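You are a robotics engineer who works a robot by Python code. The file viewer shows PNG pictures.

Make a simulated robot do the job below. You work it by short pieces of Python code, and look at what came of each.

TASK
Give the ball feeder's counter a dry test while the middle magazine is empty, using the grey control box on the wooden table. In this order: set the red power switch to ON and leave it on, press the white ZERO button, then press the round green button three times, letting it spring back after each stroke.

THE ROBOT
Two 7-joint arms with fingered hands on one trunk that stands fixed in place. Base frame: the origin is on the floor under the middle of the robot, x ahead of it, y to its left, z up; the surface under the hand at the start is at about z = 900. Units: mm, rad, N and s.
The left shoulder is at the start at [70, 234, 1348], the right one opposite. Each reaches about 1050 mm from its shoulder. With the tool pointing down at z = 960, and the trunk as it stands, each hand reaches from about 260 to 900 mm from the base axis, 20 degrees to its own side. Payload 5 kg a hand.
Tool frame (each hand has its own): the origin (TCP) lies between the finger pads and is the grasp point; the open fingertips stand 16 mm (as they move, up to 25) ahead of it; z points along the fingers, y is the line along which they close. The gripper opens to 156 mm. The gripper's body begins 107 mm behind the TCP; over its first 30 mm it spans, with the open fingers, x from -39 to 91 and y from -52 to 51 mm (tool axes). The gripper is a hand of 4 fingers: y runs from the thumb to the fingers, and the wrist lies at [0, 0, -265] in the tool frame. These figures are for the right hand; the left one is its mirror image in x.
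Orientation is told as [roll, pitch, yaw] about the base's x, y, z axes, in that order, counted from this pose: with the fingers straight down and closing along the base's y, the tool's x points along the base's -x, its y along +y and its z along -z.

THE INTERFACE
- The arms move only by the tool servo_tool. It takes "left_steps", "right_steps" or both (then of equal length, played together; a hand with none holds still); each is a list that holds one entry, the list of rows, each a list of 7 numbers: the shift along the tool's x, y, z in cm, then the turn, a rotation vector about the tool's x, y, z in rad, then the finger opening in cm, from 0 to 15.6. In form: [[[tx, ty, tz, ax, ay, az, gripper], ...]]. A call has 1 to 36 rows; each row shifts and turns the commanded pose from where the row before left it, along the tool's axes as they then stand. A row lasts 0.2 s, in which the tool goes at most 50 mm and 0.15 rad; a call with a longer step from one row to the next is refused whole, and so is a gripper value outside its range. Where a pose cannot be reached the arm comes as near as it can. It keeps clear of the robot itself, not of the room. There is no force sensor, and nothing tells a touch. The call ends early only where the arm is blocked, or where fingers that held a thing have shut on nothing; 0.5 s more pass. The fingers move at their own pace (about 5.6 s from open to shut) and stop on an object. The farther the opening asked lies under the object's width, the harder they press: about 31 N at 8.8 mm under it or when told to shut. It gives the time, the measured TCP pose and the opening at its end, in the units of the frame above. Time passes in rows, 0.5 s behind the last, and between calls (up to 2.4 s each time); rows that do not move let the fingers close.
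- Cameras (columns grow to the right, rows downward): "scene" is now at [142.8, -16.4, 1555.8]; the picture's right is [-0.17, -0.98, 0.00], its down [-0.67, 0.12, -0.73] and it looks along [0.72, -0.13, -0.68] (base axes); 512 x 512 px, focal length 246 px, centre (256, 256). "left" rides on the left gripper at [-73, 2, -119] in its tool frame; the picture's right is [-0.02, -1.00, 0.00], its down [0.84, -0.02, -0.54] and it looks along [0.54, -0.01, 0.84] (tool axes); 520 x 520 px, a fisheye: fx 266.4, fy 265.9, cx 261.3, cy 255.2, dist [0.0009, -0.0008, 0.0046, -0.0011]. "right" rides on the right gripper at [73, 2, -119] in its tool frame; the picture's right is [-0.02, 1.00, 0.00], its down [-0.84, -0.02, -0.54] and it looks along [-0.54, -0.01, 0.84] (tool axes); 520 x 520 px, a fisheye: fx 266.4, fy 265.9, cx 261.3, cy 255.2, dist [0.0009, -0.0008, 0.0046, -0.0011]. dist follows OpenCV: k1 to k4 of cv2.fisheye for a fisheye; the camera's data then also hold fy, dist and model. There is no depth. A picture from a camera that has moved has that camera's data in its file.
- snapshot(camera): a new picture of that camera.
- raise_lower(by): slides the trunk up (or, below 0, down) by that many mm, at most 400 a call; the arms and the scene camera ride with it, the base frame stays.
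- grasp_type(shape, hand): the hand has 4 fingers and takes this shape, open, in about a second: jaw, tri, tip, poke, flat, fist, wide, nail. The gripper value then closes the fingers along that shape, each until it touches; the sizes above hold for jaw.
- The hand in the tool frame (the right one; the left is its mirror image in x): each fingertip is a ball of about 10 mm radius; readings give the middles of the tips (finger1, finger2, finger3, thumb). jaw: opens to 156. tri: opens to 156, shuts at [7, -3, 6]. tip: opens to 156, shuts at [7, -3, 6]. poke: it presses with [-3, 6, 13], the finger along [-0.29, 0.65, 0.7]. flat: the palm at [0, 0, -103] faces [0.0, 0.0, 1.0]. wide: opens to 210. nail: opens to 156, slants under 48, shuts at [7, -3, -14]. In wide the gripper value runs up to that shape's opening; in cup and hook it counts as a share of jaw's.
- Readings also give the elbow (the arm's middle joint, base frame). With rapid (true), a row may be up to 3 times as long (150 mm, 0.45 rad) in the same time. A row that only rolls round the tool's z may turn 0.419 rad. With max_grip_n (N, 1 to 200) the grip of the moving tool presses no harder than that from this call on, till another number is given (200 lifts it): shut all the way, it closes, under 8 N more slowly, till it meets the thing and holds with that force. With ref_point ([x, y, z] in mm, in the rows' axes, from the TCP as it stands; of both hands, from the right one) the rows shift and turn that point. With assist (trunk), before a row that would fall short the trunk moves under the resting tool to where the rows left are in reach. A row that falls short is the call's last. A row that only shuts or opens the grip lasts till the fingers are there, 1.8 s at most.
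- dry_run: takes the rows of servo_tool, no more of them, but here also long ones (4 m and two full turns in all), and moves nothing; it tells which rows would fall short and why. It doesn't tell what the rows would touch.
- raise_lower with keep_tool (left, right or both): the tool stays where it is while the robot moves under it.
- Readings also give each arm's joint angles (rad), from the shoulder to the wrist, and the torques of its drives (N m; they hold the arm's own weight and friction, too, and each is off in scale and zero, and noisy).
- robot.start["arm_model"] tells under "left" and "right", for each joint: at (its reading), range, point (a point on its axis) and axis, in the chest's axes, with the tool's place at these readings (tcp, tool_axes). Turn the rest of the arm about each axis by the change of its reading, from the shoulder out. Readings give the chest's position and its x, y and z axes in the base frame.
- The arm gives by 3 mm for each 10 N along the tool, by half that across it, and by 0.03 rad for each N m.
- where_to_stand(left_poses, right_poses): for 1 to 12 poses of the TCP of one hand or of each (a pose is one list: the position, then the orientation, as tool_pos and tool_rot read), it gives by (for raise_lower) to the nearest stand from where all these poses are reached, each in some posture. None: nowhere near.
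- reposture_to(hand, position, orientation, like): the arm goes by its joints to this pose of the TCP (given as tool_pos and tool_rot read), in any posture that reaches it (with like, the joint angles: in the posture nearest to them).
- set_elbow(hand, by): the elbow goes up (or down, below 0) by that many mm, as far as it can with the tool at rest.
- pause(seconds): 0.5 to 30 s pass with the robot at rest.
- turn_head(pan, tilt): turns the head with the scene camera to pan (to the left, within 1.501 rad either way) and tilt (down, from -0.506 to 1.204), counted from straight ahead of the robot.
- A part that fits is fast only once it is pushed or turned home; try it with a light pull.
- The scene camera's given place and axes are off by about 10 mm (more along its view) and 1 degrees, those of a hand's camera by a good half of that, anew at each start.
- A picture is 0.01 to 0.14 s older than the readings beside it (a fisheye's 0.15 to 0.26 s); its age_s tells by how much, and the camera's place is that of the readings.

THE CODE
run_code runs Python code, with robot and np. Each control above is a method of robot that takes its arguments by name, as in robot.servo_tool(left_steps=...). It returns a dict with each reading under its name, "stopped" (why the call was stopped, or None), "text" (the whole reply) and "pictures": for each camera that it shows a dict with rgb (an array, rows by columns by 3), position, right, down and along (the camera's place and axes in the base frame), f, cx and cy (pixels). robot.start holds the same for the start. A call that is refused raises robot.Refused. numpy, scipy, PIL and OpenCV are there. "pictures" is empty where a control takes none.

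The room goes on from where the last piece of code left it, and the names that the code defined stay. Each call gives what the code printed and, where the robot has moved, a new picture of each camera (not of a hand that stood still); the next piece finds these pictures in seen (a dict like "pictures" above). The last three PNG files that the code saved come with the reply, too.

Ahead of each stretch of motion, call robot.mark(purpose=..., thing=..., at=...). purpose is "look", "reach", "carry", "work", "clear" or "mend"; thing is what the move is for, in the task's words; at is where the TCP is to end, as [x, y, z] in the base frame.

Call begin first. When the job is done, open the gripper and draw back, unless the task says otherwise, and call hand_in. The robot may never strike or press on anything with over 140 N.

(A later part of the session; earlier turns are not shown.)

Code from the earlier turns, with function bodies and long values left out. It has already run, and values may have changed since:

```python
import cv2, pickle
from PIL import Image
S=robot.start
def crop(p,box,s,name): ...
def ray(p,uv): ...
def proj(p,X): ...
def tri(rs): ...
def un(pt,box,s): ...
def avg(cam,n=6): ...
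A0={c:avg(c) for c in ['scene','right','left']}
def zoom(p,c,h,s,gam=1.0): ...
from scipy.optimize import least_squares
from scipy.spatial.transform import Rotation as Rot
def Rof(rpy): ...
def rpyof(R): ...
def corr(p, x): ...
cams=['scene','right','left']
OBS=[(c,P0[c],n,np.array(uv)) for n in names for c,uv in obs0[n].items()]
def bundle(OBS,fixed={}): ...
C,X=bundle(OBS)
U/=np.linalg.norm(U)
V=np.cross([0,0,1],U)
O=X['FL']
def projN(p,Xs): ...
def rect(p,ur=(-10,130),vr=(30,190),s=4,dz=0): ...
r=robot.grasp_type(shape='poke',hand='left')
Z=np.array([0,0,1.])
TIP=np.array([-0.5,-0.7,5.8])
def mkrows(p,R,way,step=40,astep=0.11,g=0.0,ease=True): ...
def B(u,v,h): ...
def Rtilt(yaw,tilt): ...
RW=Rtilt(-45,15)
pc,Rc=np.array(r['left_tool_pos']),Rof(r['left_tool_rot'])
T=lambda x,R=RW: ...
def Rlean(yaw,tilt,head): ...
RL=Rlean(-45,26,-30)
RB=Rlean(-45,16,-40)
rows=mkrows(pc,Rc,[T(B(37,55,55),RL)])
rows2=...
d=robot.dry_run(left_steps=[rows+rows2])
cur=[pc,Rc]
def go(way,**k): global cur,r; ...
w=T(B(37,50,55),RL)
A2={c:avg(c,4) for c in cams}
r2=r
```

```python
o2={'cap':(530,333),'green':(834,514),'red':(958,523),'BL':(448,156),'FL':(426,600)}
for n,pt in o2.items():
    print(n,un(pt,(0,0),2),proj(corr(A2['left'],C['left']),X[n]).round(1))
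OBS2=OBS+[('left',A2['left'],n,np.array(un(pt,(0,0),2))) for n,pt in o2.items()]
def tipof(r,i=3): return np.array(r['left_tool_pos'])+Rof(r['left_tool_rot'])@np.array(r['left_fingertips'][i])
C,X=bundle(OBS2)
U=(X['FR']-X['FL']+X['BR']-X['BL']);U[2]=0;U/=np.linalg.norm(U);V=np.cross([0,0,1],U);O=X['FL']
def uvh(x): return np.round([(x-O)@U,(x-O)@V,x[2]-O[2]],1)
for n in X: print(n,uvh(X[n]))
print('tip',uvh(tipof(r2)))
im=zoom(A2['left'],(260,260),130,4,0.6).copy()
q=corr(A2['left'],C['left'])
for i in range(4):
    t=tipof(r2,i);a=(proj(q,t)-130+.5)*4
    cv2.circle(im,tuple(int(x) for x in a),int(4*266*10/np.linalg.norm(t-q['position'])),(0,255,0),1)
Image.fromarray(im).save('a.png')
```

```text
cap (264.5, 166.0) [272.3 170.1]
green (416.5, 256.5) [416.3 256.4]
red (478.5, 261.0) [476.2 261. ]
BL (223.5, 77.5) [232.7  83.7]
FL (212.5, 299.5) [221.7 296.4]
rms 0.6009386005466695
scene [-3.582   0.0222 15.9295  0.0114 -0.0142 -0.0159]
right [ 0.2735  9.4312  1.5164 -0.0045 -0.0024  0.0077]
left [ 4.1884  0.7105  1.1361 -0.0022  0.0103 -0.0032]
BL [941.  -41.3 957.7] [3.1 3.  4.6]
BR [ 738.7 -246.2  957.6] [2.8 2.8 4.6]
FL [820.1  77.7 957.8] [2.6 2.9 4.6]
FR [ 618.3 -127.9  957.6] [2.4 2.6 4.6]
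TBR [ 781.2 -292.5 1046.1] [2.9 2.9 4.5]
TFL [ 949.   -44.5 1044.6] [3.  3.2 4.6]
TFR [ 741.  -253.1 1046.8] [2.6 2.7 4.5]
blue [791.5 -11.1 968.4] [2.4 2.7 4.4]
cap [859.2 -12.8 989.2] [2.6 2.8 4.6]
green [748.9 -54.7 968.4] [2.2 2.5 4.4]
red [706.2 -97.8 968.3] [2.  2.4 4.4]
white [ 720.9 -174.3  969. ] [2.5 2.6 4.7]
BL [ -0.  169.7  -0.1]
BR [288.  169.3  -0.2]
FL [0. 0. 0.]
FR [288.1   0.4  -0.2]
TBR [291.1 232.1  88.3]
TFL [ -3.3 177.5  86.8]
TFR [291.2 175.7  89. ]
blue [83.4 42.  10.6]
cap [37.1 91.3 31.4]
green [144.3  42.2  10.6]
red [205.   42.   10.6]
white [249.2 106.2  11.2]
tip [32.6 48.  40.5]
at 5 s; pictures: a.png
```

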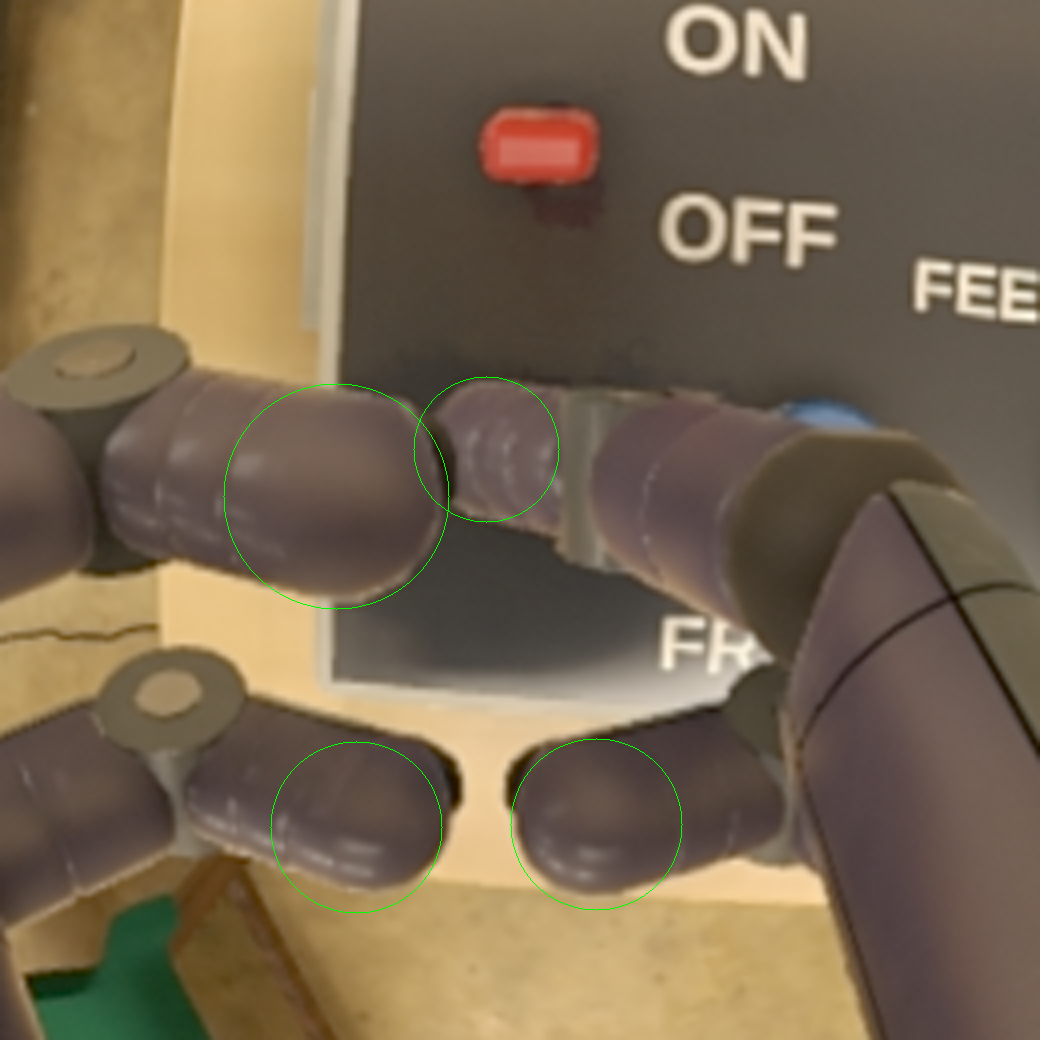

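```python
def tipw(r,h,loc): return np.array(r[h+'_tool_pos'])+Rof(r[h+'_tool_rot'])@np.array(loc)
nom={'right':[[22,87.3,6],[-22,87.3,6],[-22,-87.3,6],[22,-87.3,6]],'left':[[-22,88,6],[22,88,6],[22,-88,6],[-22,-88,6]]}
def tile(p,q,t,h=32,s=6):
    c=proj(q,t);im=zoom(p,c,h,s,0.6).copy()
    d=t-q['position'];d/=np.linalg.norm(d);e1=np.cross(d,[0.3,0.2,1]);e1/=np.linalg.norm(e1);e2=np.cross(d,e1)
    for a in np.linspace(0,2*np.pi,40):
        x=(proj(q,t+10*(np.cos(a)*e1+np.sin(a)*e2))-np.round(c)+h+.5)*s
        cv2.circle(im,(int(x[0]),int(x[1])),1,(0,255,0),-1)
    return im
def sheet():
    rowsI=[]
    for c,h,hh,s in [('left','left',32,6),('right','right',32,6),('scene','left',16,12),('scene','right',16,12)]:
        rowsI.append(np.hstack([tile(A0[c],corr(A0[c],C[c]),tipw(S,h,l),hh,s) for l in nom[h]]))
    Image.fromarray(np.vstack(rowsI)).save('a.png')
sheet()
```

```text
at 5 s; pictures: a.png
```

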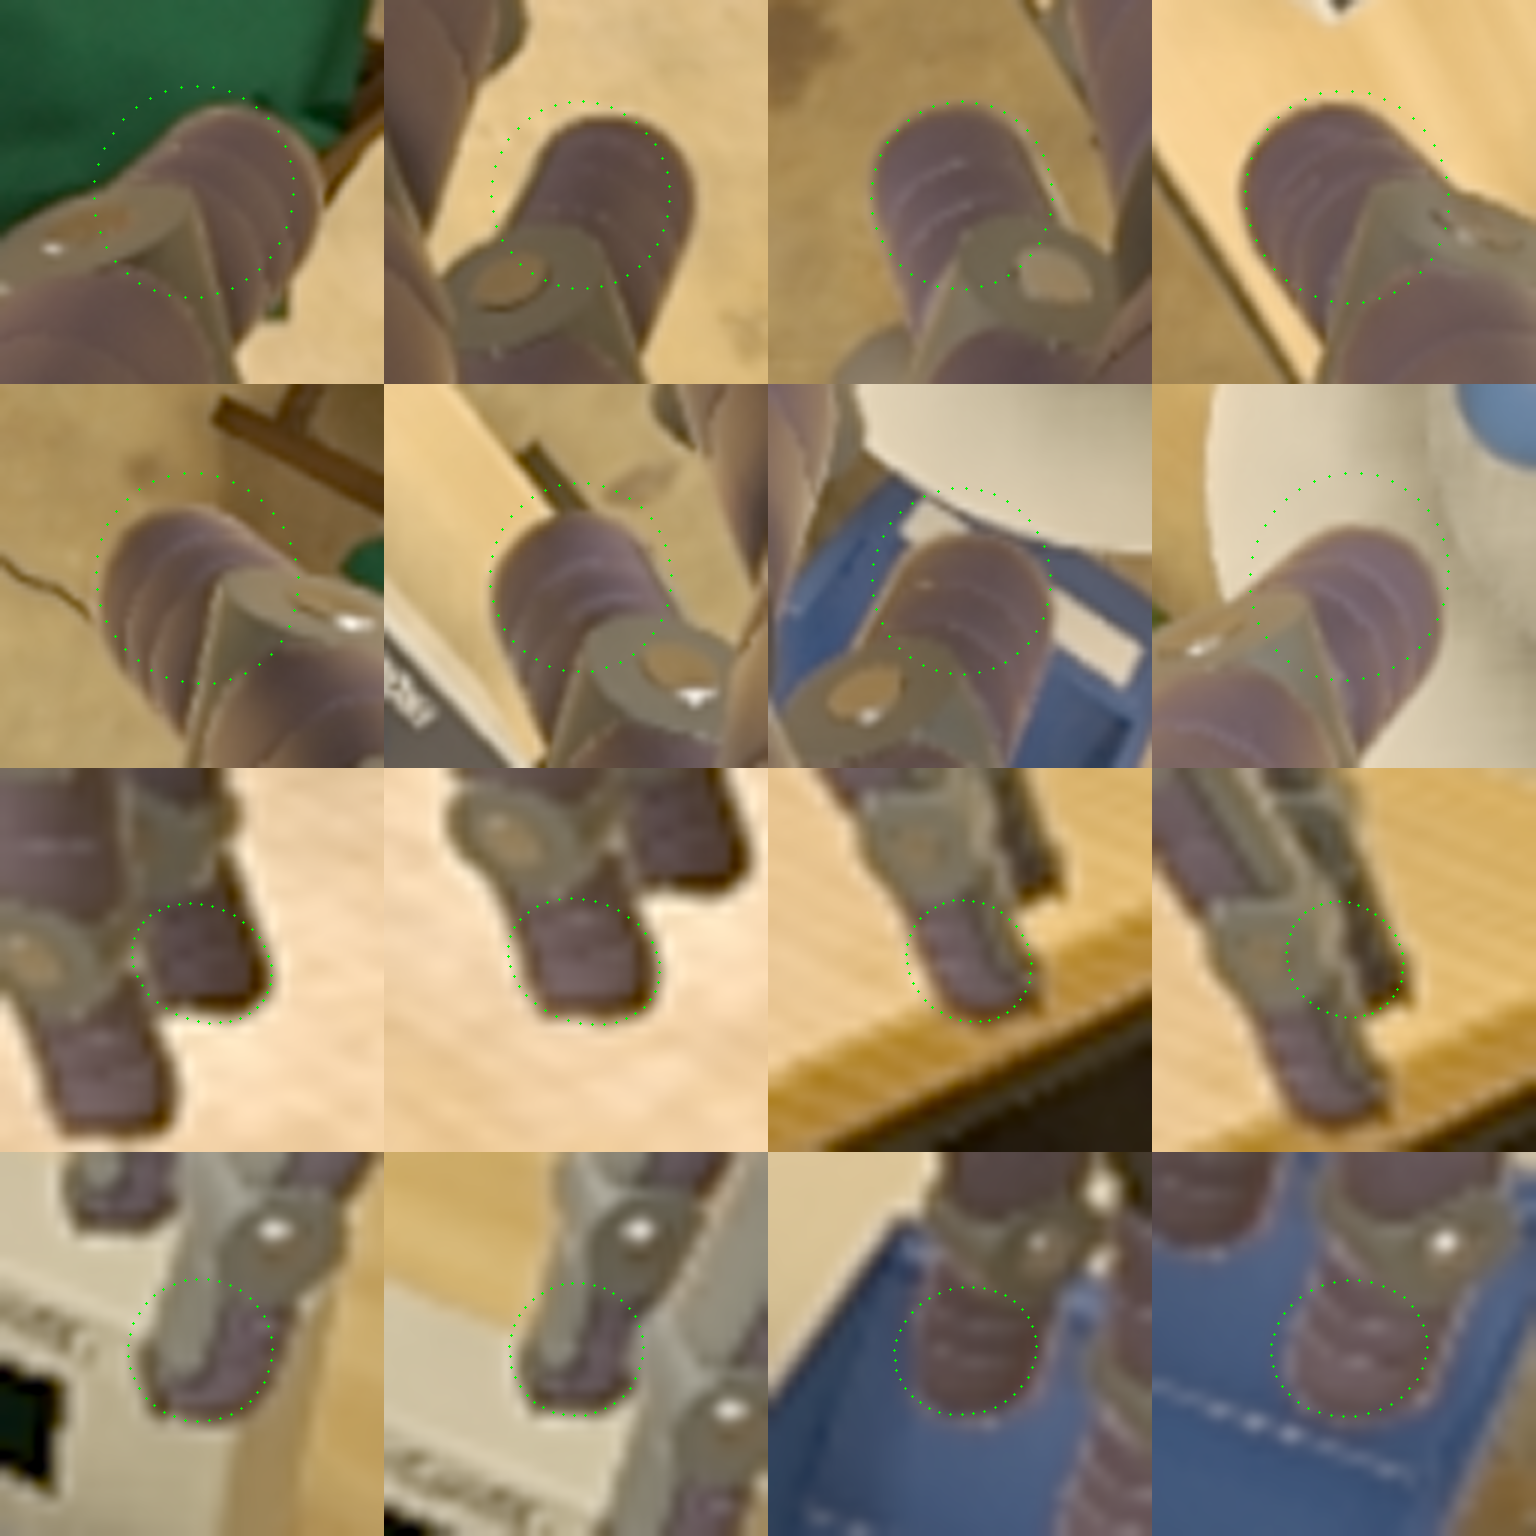

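```python
offs={('left','left'):[(2,1.3),(2,1),(1.5,-1.5),(1.5,.3)],('right','right'):[(0,4),(0,3),(0,5.5),(0,7)],('scene','left'):[(.3,0),(.2,0),(.4,0),(.5,0)],('scene','right'):[(.4,.2),(.2,.2),(1,1),(.7,1)]}
FIX=[]
for (c,h),oo in offs.items():
    for l,o in zip(nom[h],oo):
        t=tipw(S,h,l);FIX.append((c,A0[c],t,proj(corr(A0[c],C[c]),t)+o,0.7 if c=='scene' else 2.0))
views=[('left',A2['left']),('left',A0['left']),('right',A0['right']),('scene',A0['scene'])]
RR=[rect(corr(p,C[c]),(-10,300),(-10,185),3) for c,p in views]
Image.fromarray(np.vstack([np.hstack(RR[:2]),np.hstack(RR[2:])])).save('a.png')
```

```text
at 5 s; pictures: a.png
```

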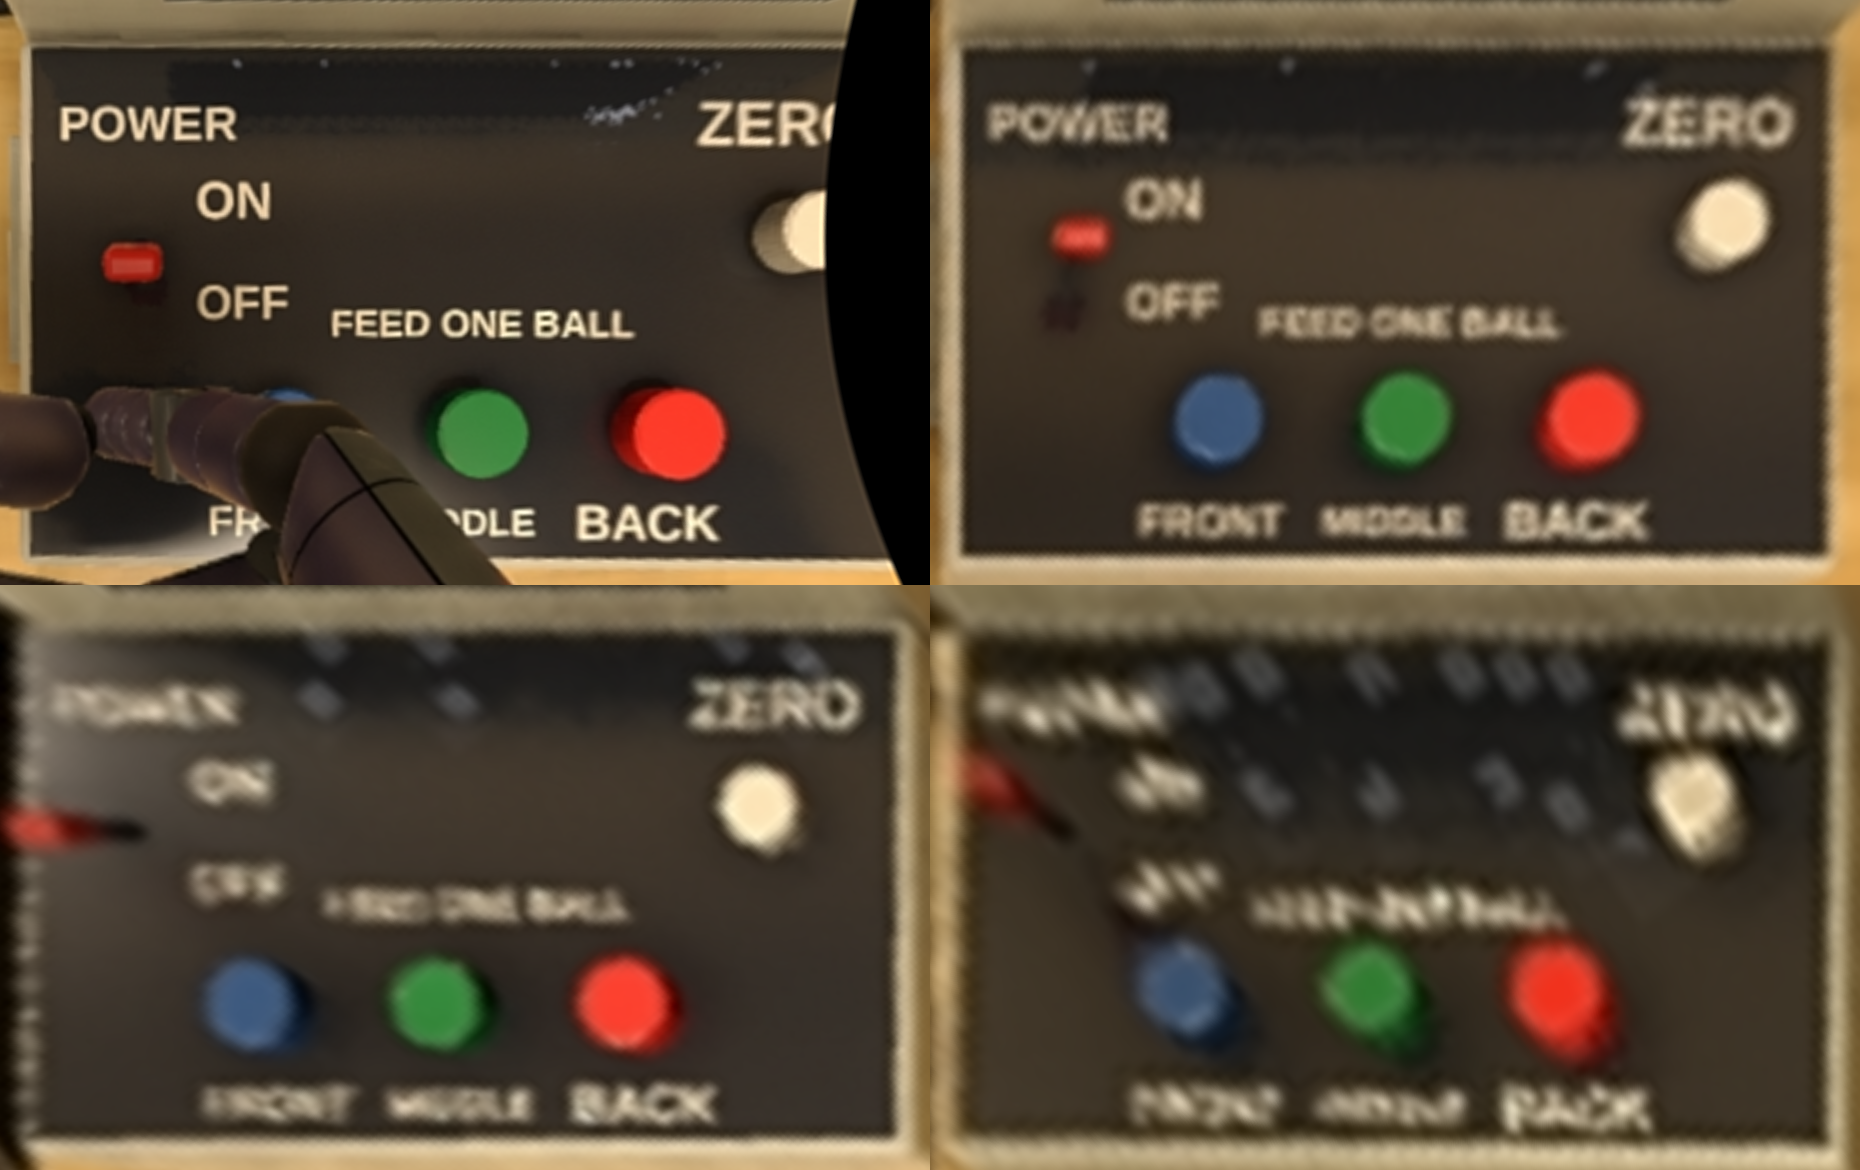

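```python
patch={'tPOW':(50,98,245,150),'tON':(188,173,280,228),'tOFF':(188,276,296,328),'tFEED':(322,300,642,347),'tBACK':(568,497,728,548),'tZE':(690,98,815,155)}
G=[cv2.GaussianBlur(x[...,0].astype(np.float32),(0,0),s) for x,s in zip(RR,[3,1.5,1.5,1.5])]
OBS3=list(OBS2)
for n,(x0,y0,x1,y1) in patch.items():
    for k,(c,p) in enumerate(views):
        m=cv2.matchTemplate(G[k][y0-12:y1+12,x0-12:x1+12],G[0][y0:y1,x0:x1],cv2.TM_CCOEFF_NORMED)
        dy,dx=np.array(np.unravel_index(m.argmax(),m.shape))-12
        P=B(((x0+x1)/2+dx)/3-10,185-((y0+y1)/2+dy)/3,0)
        OBS3.append((c,p,n,proj(corr(p,C[c]),P)))
def bundle2(OBS,FIX):
    names=sorted(set(o[2] for o in OBS))
    X0=np.concatenate([tri([ray(o[1],o[3]) for o in OBS if o[2]==n])[0] for n in names])
    sig={'scene':np.array([7,7,12,.015,.015,.015]),'right':np.array([4,4,7,.009,.009,.009]),'left':np.array([4,4,7,.009,.009,.009])}
    key=lambda p:tuple(np.round(np.array(p['position'])/20))
    lk=sorted(set(key(o[1]) for o in OBS if o[0]=='left'));N=18+6*len(lk)
    def f(x):
        C={c:x[6*i:6*i+6] for i,c in enumerate(cams)}
        D={k:x[18+6*i:24+6*i] for i,k in enumerate(lk)}
        X=dict(zip(names,x[N:].reshape(-1,3)))
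        r=[C[c]/sig[c] for c in cams]+[D[k]/np.array([.7,.7,.7,.002,.002,.002]) for k in D]
        for c,p,n,uv in OBS: r.append((proj(corr(p,C[c]+(D[key(p)] if c=='left' else 0)),X[n])-uv)/(0.25 if n[0]=='t' else 0.5))
        for c,p,t,uv,s in FIX: r.append((proj(corr(p,C[c]),t)-uv)/s)
        for g in (['FL','FR','BL','BR']+list(patch),['blue','green','red']):
            z=np.array([X[n][2] for n in g]);r.append((z-z.mean())/0.3)
        return np.concatenate(r)
    s=least_squares(f,np.r_[np.zeros(N),X0],x_scale='jac')
    sd=np.sqrt(np.diag(np.linalg.inv(s.jac.T@s.jac)))
    C={c:s.x[6*i:6*i+6] for i,c in enumerate(cams)}
    X=dict(zip(names,s.x[N:].reshape(-1,3)))
    print('rms',np.sqrt(np.mean(s.fun**2)))
    for c in C:print(c,C[c].round(4))
    for n,e in zip(names,sd[N:].reshape(-1,3)):print(n,X[n].round(1),e.round(1))
    return C,X
C,X=bundle2(OBS3,FIX)
U=(X['FR']-X['FL']+X['BR']-X['BL']);U[2]=0;U/=np.linalg.norm(U);V=np.cross([0,0,1],U);O=X['FL']
for n in X: print(n,uvh(X[n]))
print('tip',uvh(tipof(r2)))
# side view of the lever in its own plane
def side(p,u,vr=(50,150),hr=(-10,70),s=8):
    vv,hh=np.meshgrid(np.arange(vr[0],vr[1],1/s),np.arange(hr[1],hr[0],-1/s))
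    a,b=projN(p,O+u*U+vv[...,None]*V+hh[...,None]*Z)
    im=cv2.remap(np.asarray(p['rgb'],np.float32),a.astype(np.float32),b.astype(np.float32),cv2.INTER_CUBIC).clip(0,255)
    im=(255*(im/255)**.7).astype(np.uint8)
    for i in range(0,im.shape[0],10*s):
        for j in range(0,im.shape[1],10*s): cv2.circle(im,(j,i),2,(0,255,0),-1)
    return im
Image.fromarray(np.hstack([side(corr(A2[c],C[c]),uvh(X['cap'])[0]) for c in ['right','scene']])).save('a.png')
```

```text
rms 0.47454479028007485
scene [-5.2743 -1.2827 15.9501  0.01   -0.0125 -0.0176]
right [ 0.0469  6.2617  1.3933 -0.0072 -0.0003  0.0121]
left [ 3.7257  0.5005  0.4707 -0.0034  0.0074 -0.0006]
BL [940.4 -41.1 958.4] [1.4 1.  1.4]
BR [ 736.9 -245.3  958.4] [1.3 1.1 1.4]
FL [820.2  78.1 958.4] [1.  0.9 1.4]
FR [ 617.1 -126.8  958.3] [1.  0.9 1.4]
TBR [ 779.5 -292.3 1045.5] [1.5 1.3 1.8]
TFL [ 948.5  -44.3 1044.8] [1.6 1.2 1.9]
TFR [ 739.5 -252.7 1046.2] [1.3 1.1 1.7]
blue [791.2 -10.6 968.3] [1.2 1.  1.4]
cap [859.2 -12.5 989.1] [1.  0.8 1.9]
green [748.5 -54.2 968.2] [0.9 0.8 1.4]
red [705.7 -97.3 968.2] [0.9 0.8 1.4]
tBACK [683.4 -75.8 958.3] [0.9 0.7 1.4]
tFEED [769.3 -83.  958.4] [0.9 0.7 1.4]
tOFF [830.5 -31.4 958.4] [0.9 0.8 1.4]
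tON [856.4 -53.2 958.4] [1.  0.8 1.4]
tPOW [894.7 -50.7 958.4] [1.1 0.9 1.4]
tZE [ 752.9 -192.4  958.5] [1.  0.8 1.4]
white [ 719.7 -173.5  969.1] [1.3 1.  1.9]
BL [ -0.2 169.3   0. ]
BR [288.1 168.9  -0.1]
FL [0. 0. 0.]
FR [288.5   0.4  -0.1]
TBR [291.4 232.3  87.1]
TFL [ -3.6 177.3  86.4]
TFR [291.6 175.9  87.7]
blue [83.3 42.   9.8]
cap [36.8 91.6 30.7]
green [144.4  42.5   9.8]
red [205.1  42.4   9.8]
tBACK [205.6  11.5  -0.1]
tFEED [150.1  77.5   0. ]
tOFF [70.4 84.5  0. ]
tON [ 67.7 118.2   0. ]
tPOW [ 38.9 143.6   0. ]
tZE [239.4 143.    0.1]
white [249.3 106.1  10.7]
tip [32.7 48.4 39.8]
at 5 s; pictures: a.png
```

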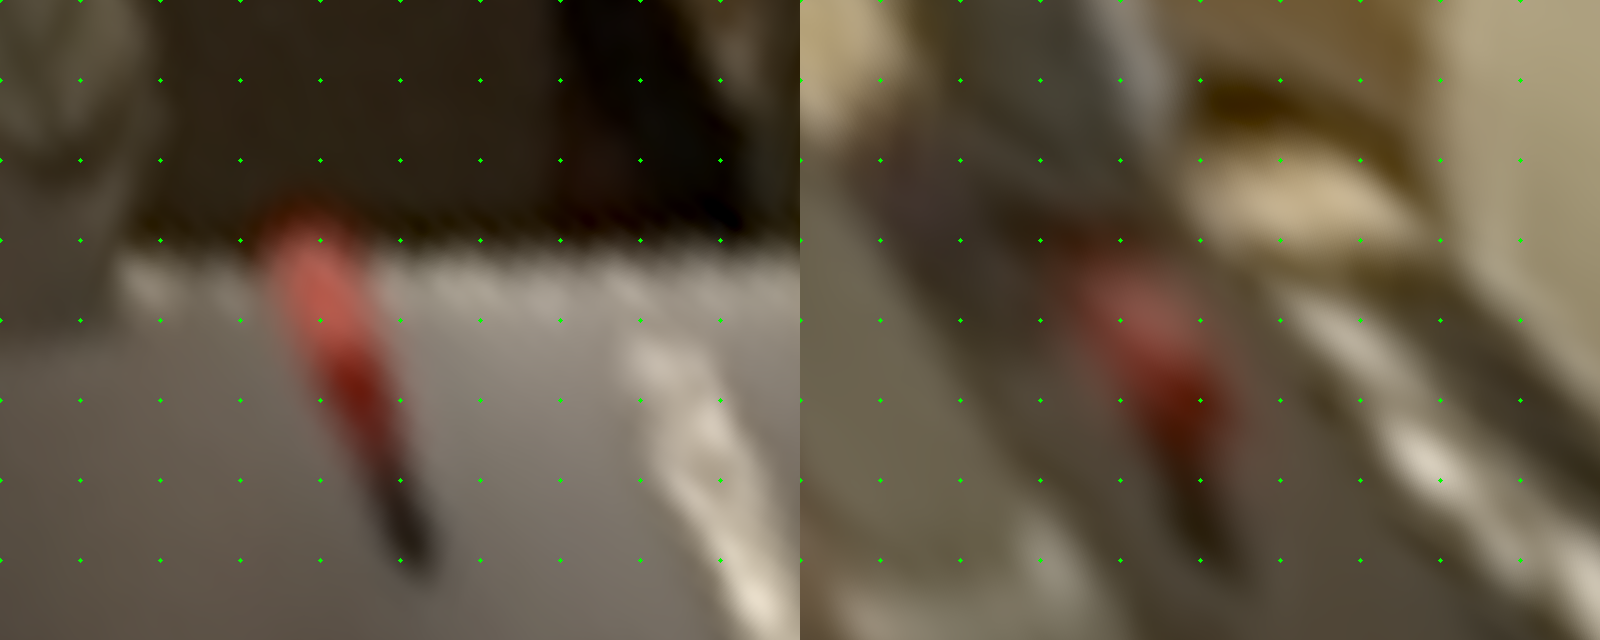

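```python
TIP=np.array([0,0.2,6.7])
w1=T(B(36.5,68,27),RL);w2=T(B(36.5,95,27),RL)
robot.mark(purpose="work",thing="red power switch",at=[float(x) for x in w2[0]])
go([(*w1,2),(*w2,5)],ease=False)
def look(n=3):
    A={c:avg(c,n) for c in cams}
    Image.fromarray(np.hstack([zoom(A['scene'],(255,255),60,7,0.8),zoom(A['right'],(315,280),84,5,0.8)[::-1,::-1]])).save('b.png')
    return A
A3=look()
Image.fromarray(np.hstack([side(corr(A3[c],C[c]),36.8) for c in ['right','scene']])).save('a.png')
```

```text
stopped None pos [860.  -13.2 989.6] err [ 0.8  0.2 -1.8] rot err [0.004 0.002 0.001]
tip uvh [34.9 95.8 24.4] thumb [0.0, 1.0, 7.7] q [1.379, 0.234, -1.499, 0.752, -1.721, 1.002, -1.834] tq [25.76, 0.02, 13.38, -2.37, 1.07, -1.0, -0.41] chest [1.1, 0.5, 1347.4]
at 7 s; pictures: scene, left, b.png, a.png
```

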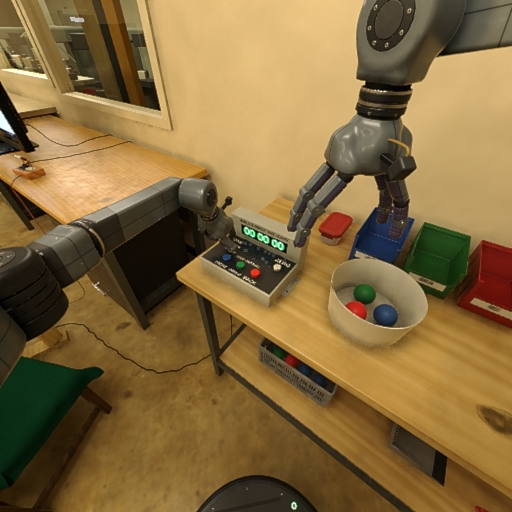

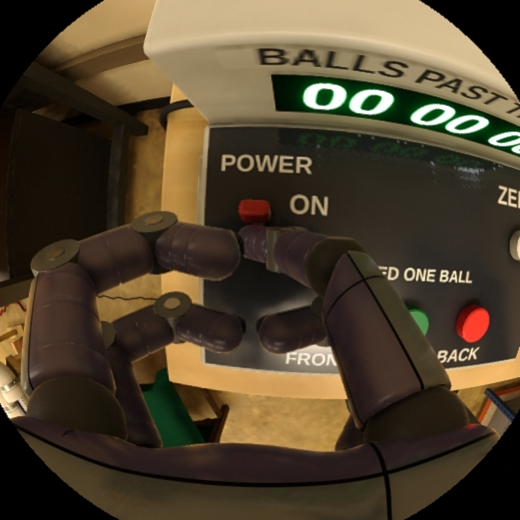

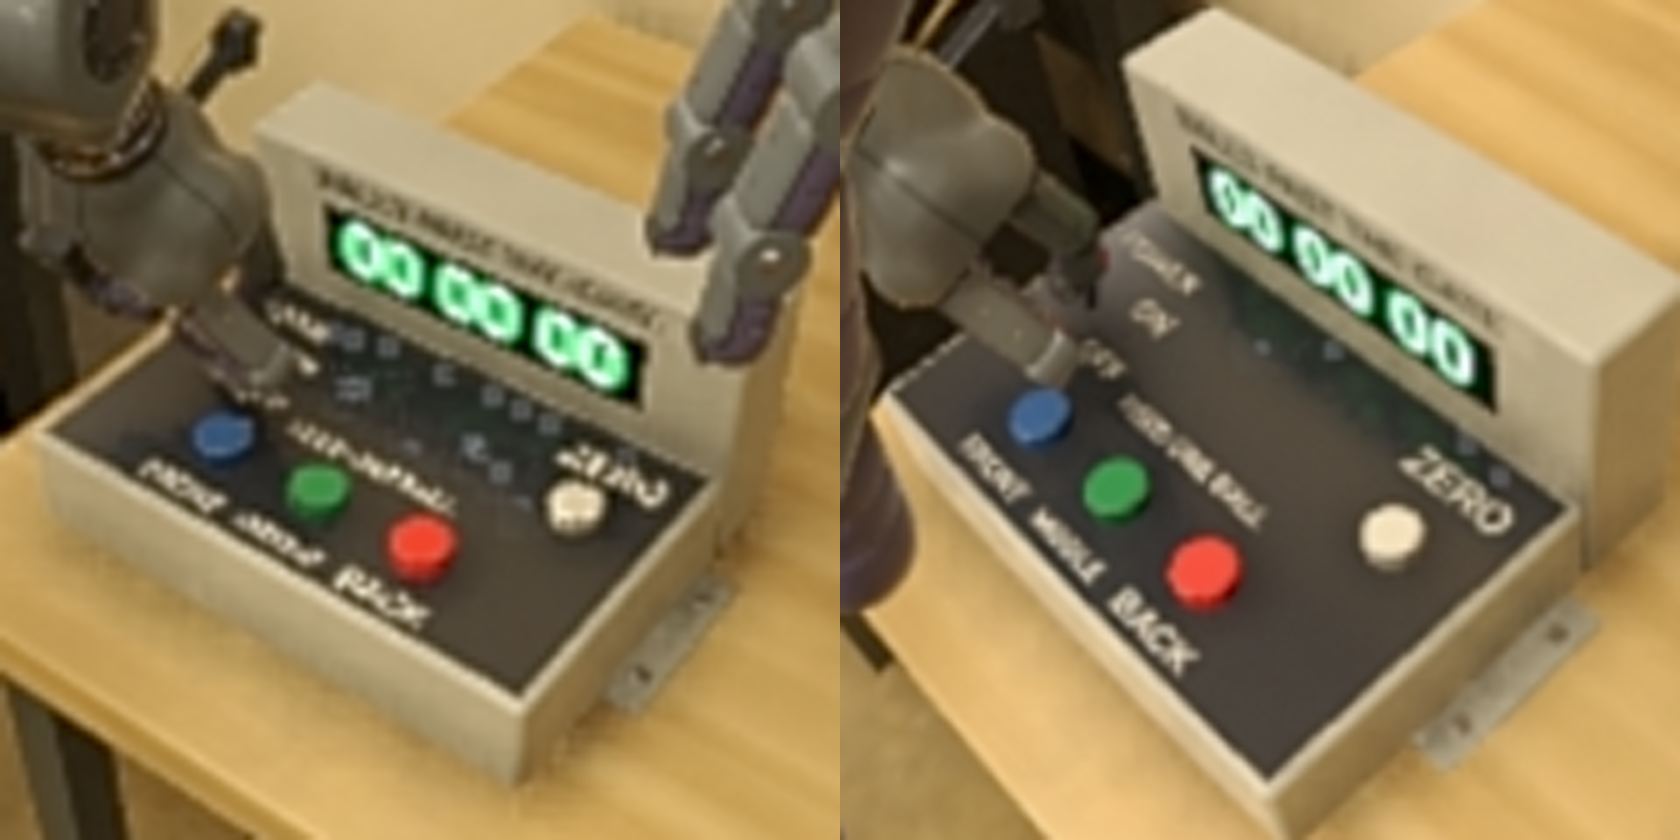

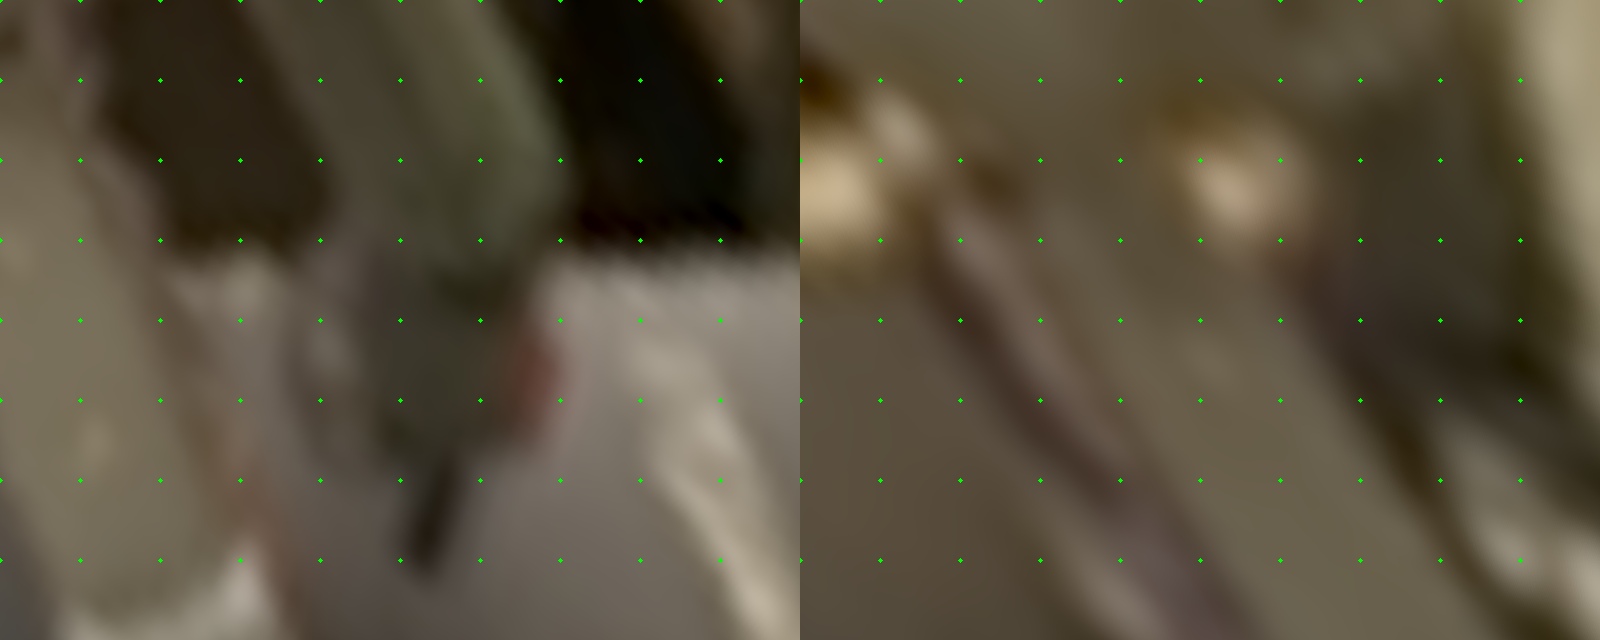

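```python
from scipy.interpolate import PchipInterpolator
def curve(pts,ts,Ra,Rb):
    t0=cur[0]+cur[1]@TIP
    a=np.array([[(t0-O)@U,(t0-O)@V,t0[2]-O[2]]]+[list(p) for p in pts]);f=PchipInterpolator([0]+list(ts),a)
    rv=Rot.from_matrix(Ra.T@Rb).as_rotvec();n=ts[-1]
    return [(*T(B(*f(i)),Ra@Rot.from_rotvec(rv*i/n).as_matrix()),1) for i in range(1,n+1)]
way=curve([(42,86,55),(225,103,55),(249.5,106,34)],[2,8,11],RL,RB)
print(robot.dry_run(left_steps=[mkrows(*cur,way)])['text'])
robot.mark(purpose="reach",thing="white ZERO button",at=[float(x) for x in way[-1][0]])
go(way);r4=r
A4=look()
def overlay(A,n,rad,name='a.png'):
    q=corr(A['left'],C['left']);im=zoom(A['left'],(260,240),80,6,0.7).copy()
    for a in np.linspace(0,2*np.pi,40):
        x=(proj(q,X[n]+rad*(np.cos(a)*U+np.sin(a)*V))-[180,160]+.5)*6
        cv2.circle(im,(int(x[0]),int(x[1])),2,(0,255,255),-1)
    ims=[im]
    col=[]
    for c in ['right','scene']:
        q=corr(A[c],C[c]);col.append(zoom(A[c],proj(q,X[n]),16,15,0.8))
    Image.fromarray(np.hstack([im,np.vstack(col)])).save(name)
overlay(A4,'white',12.8)
```

```text
every row is in reach
left fingertips at the last pose, as now bent (base frame): [[734.0, -172.0, 1043.0], [704.0, -142.0, 1031.0], [686.0, -160.0, 1030.0], [721.0, -173.0, 991.0]]
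stopped None pos [ 717.5 -173.8  998.6] err [-0.5 -1.3 -0.2] rot err [-0.003 -0.002  0.002]
tip uvh [250.3 106.3  34.2] thumb [0.2, 0.6, 6.2] q [1.424, 0.052, -1.56, 0.923, -1.742, 1.208, -1.468] tq [23.33, -0.64, 16.15, -2.57, 0.96, -0.64, -0.45] chest [1.2, 0.5, 1347.4]
at 10 s; pictures: scene, left, b.png, a.png
```

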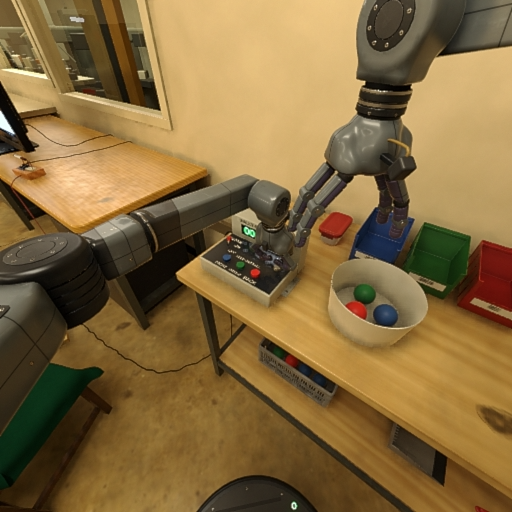

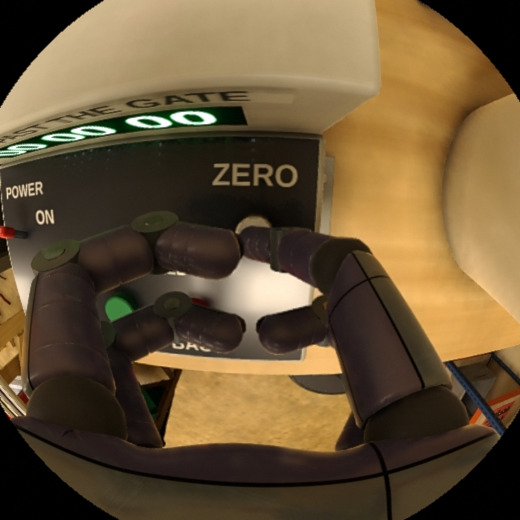

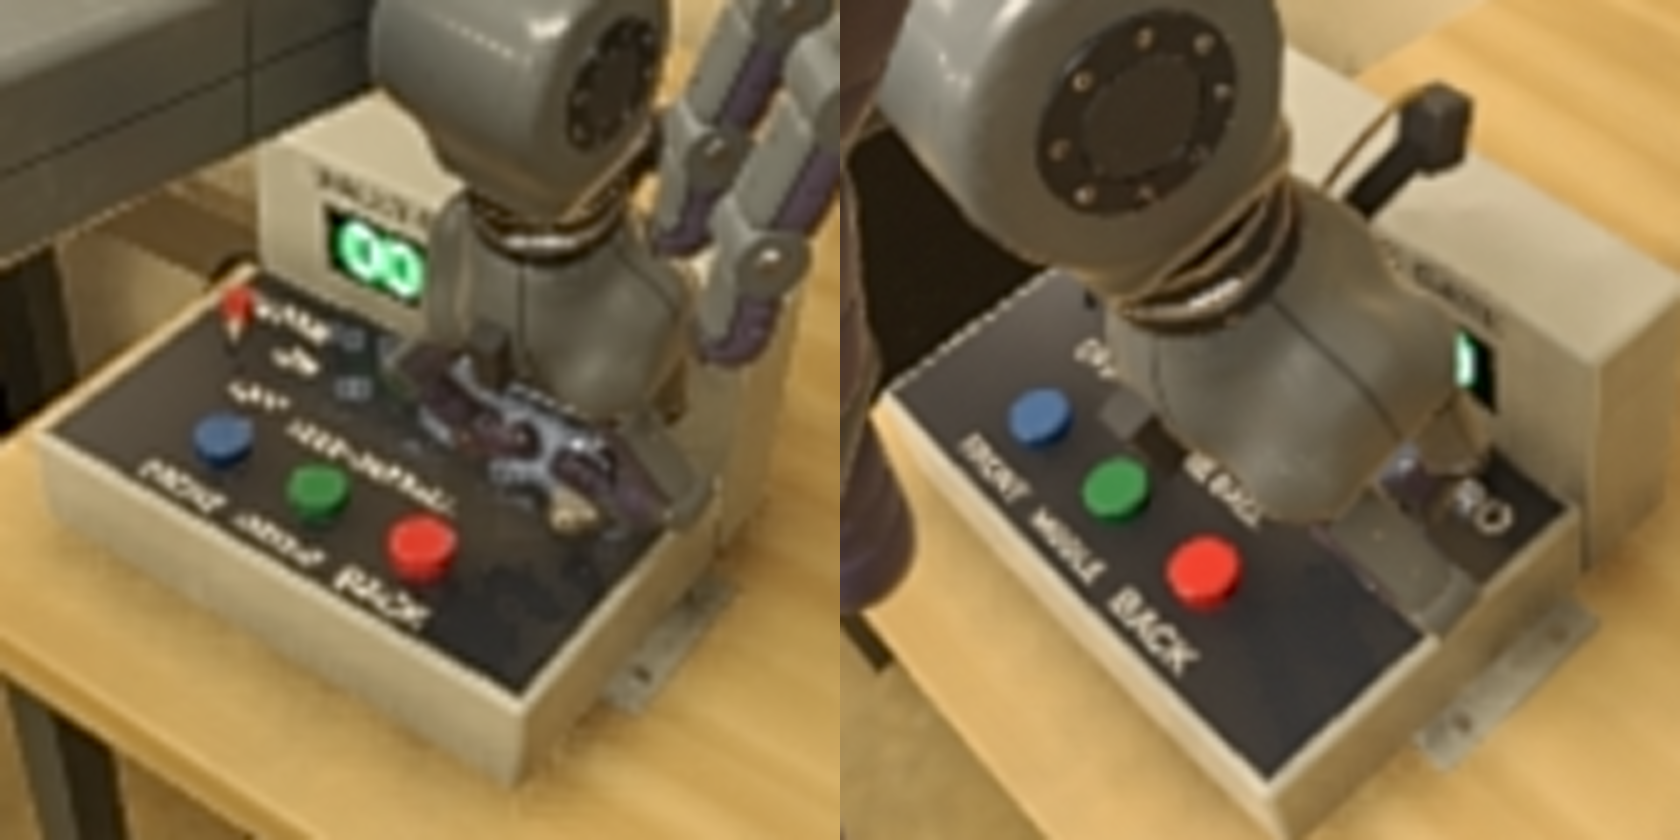

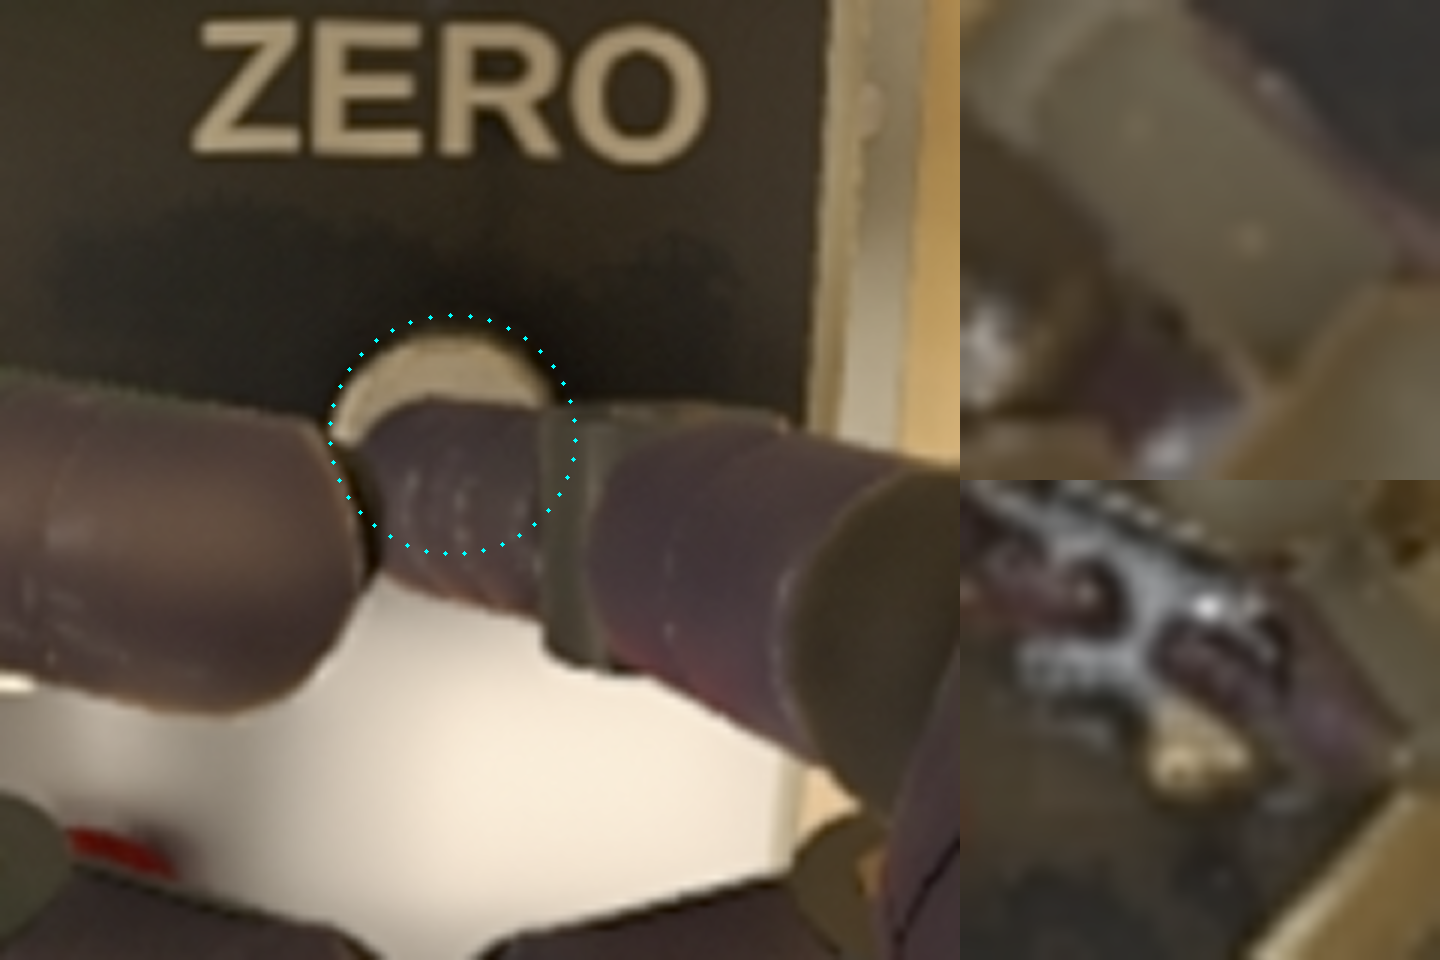

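```python
w=T(B(249,105.5,10),RB)
robot.mark(purpose="work",thing="white ZERO button",at=[float(x) for x in w[0]])
go([(*w,5)]);r5=r
A5={c:r['pictures'][c] if c in r['pictures'] else avg(c,1) for c in cams}
overlay(A5,'white',12.8)
```

```text
stopped None pos [ 716.  -177.   984.5] err [-2.  -5.2  9.7] rot err [-0.011 -0.01  -0.001]
tip uvh [249.6 106.8  21.7] thumb [0.5, 4.7, 4.6] q [1.403, 0.051, -1.567, 0.918, -1.752, 1.176, -1.471] tq [14.77, 3.06, 3.17, -4.97, -0.9, 1.85, -0.42] chest [-3.3, -0.6, 1347.2]
at 11 s; pictures: scene, left, a.png
```

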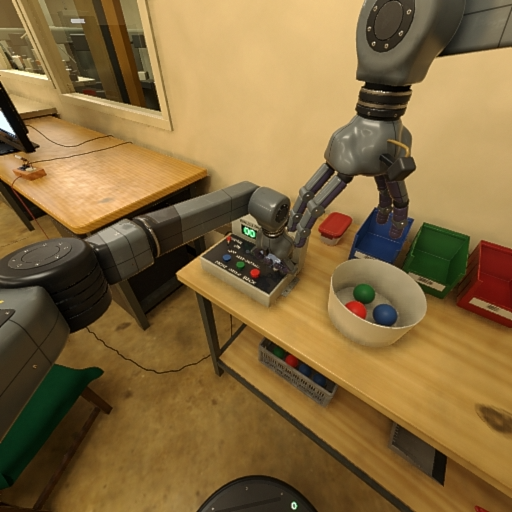

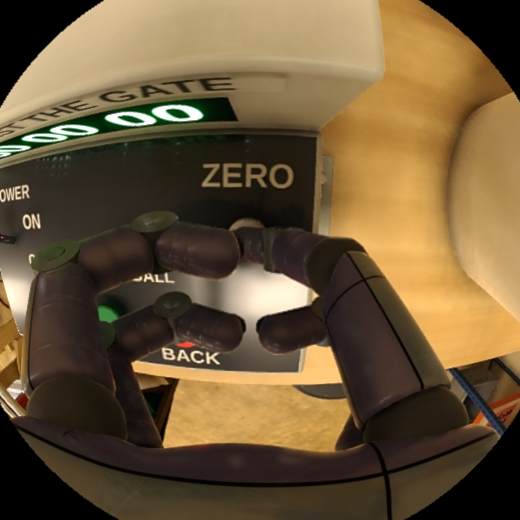

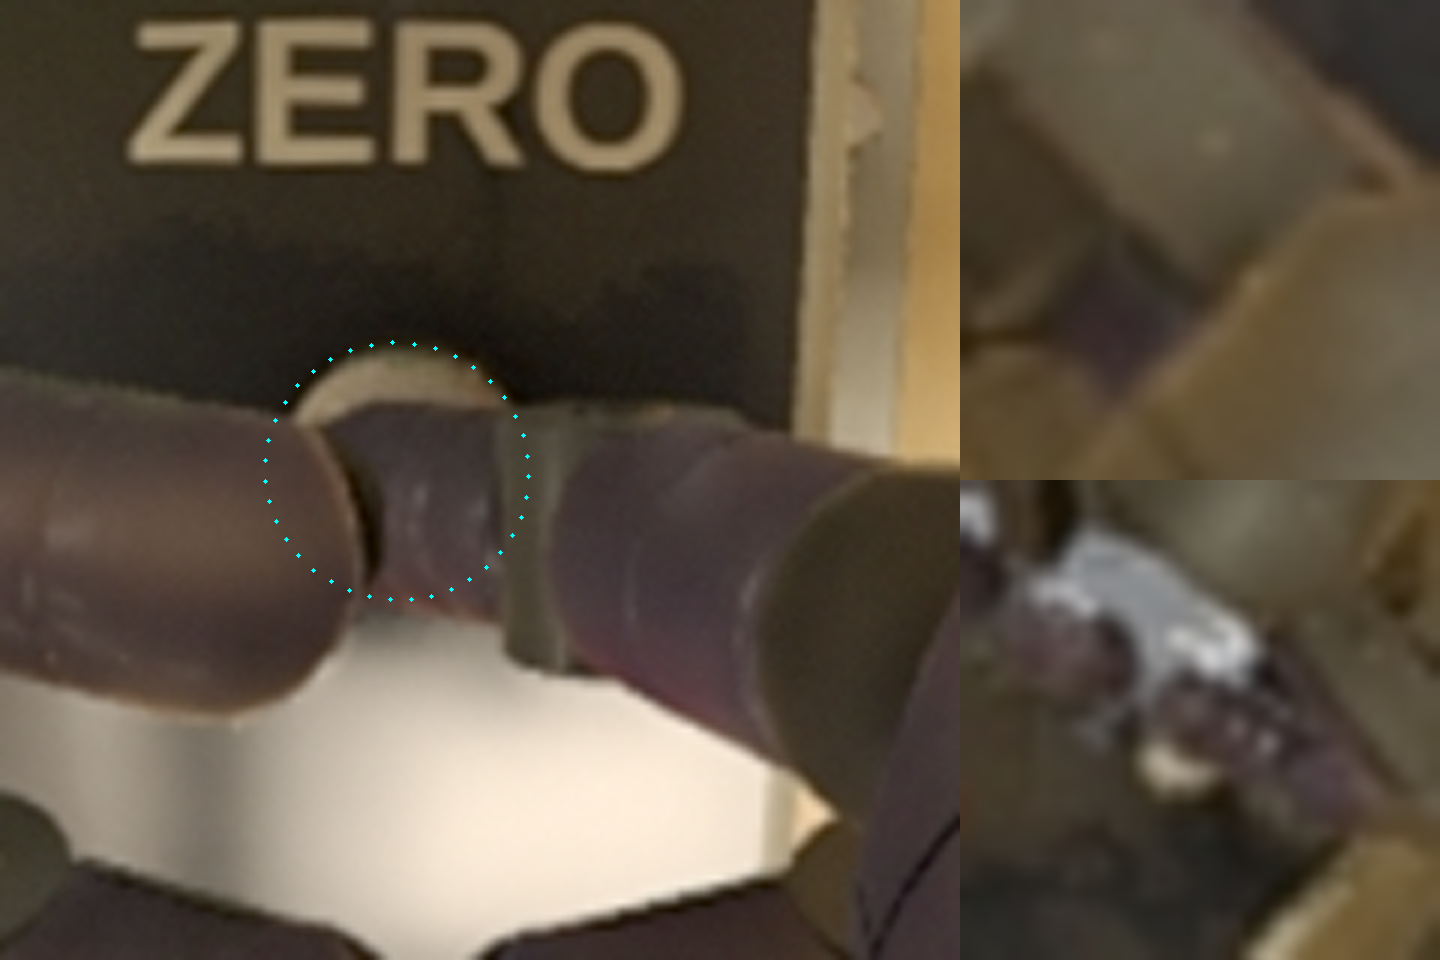

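```python
def jac(r):
    m=S['arm_model']['left'];q=np.array(r['left_joint angles'])-m['at']
    pts=[np.array(p) for p in m['point']];ax=[np.array(a) for a in m['axis']];t=np.array(m['tcp'])
    for i in range(7):
        Q=Rot.from_rotvec(ax[i]*q[i]).as_matrix()
        for j in range(i+1,7): pts[j]=pts[i]+Q@(pts[j]-pts[i]);ax[j]=Q@ax[j]
        t=pts[i]+Q@(t-pts[i])
    return np.array([np.cross(a,t-p)/1000 for a,p in zip(ax,pts)])
def force(r,rf): return np.linalg.lstsq(jac(r),np.array(r['left_joint torques'])-rf['left_joint torques'],rcond=None)[0].round(1)
print(force(r5,r4))
A5={c:avg(c,4) for c in ['scene','left']}
def rg(p,c,ur,vr,s,dz=0):
    im=rect(corr(p,C[c]),ur,vr,s,dz);im=(255*(im/255)**.7).astype(np.uint8)
    for i in range(0,im.shape[0],10*s):
        for j in range(0,im.shape[1],10*s): cv2.circle(im,(j,i),1,(0,255,0),-1)
    return im
Image.fromarray(np.hstack([rg(A['scene'],'scene',(190,300),(20,160),5) for A in (A3,A4,A5)])).save('a.png')
Image.fromarray(np.hstack([rg(A['left'],'left',(215,295),(85,160),8) for A in (A2,A4,A5)])).save('b.png')
for A in (A2,A3,A4,A5): print(uvh(corr(A['left'],C['left'])['position']),A['scene']['position'])
```

```text
[ -1.4   6.3 -16.4]
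[ 50.8  62.1 183. ] [ 142.7  -16.4 1555.4]
[ 55.2 108.  168.9] [ 142.8  -16.6 1555.4]
[254.2 141.4 173.6] [ 142.8  -16.6 1555.4]
[259.  140.5 161.2] [ 139.4  -16.6 1555.9]
at 11 s; pictures: a.png, b.png
```

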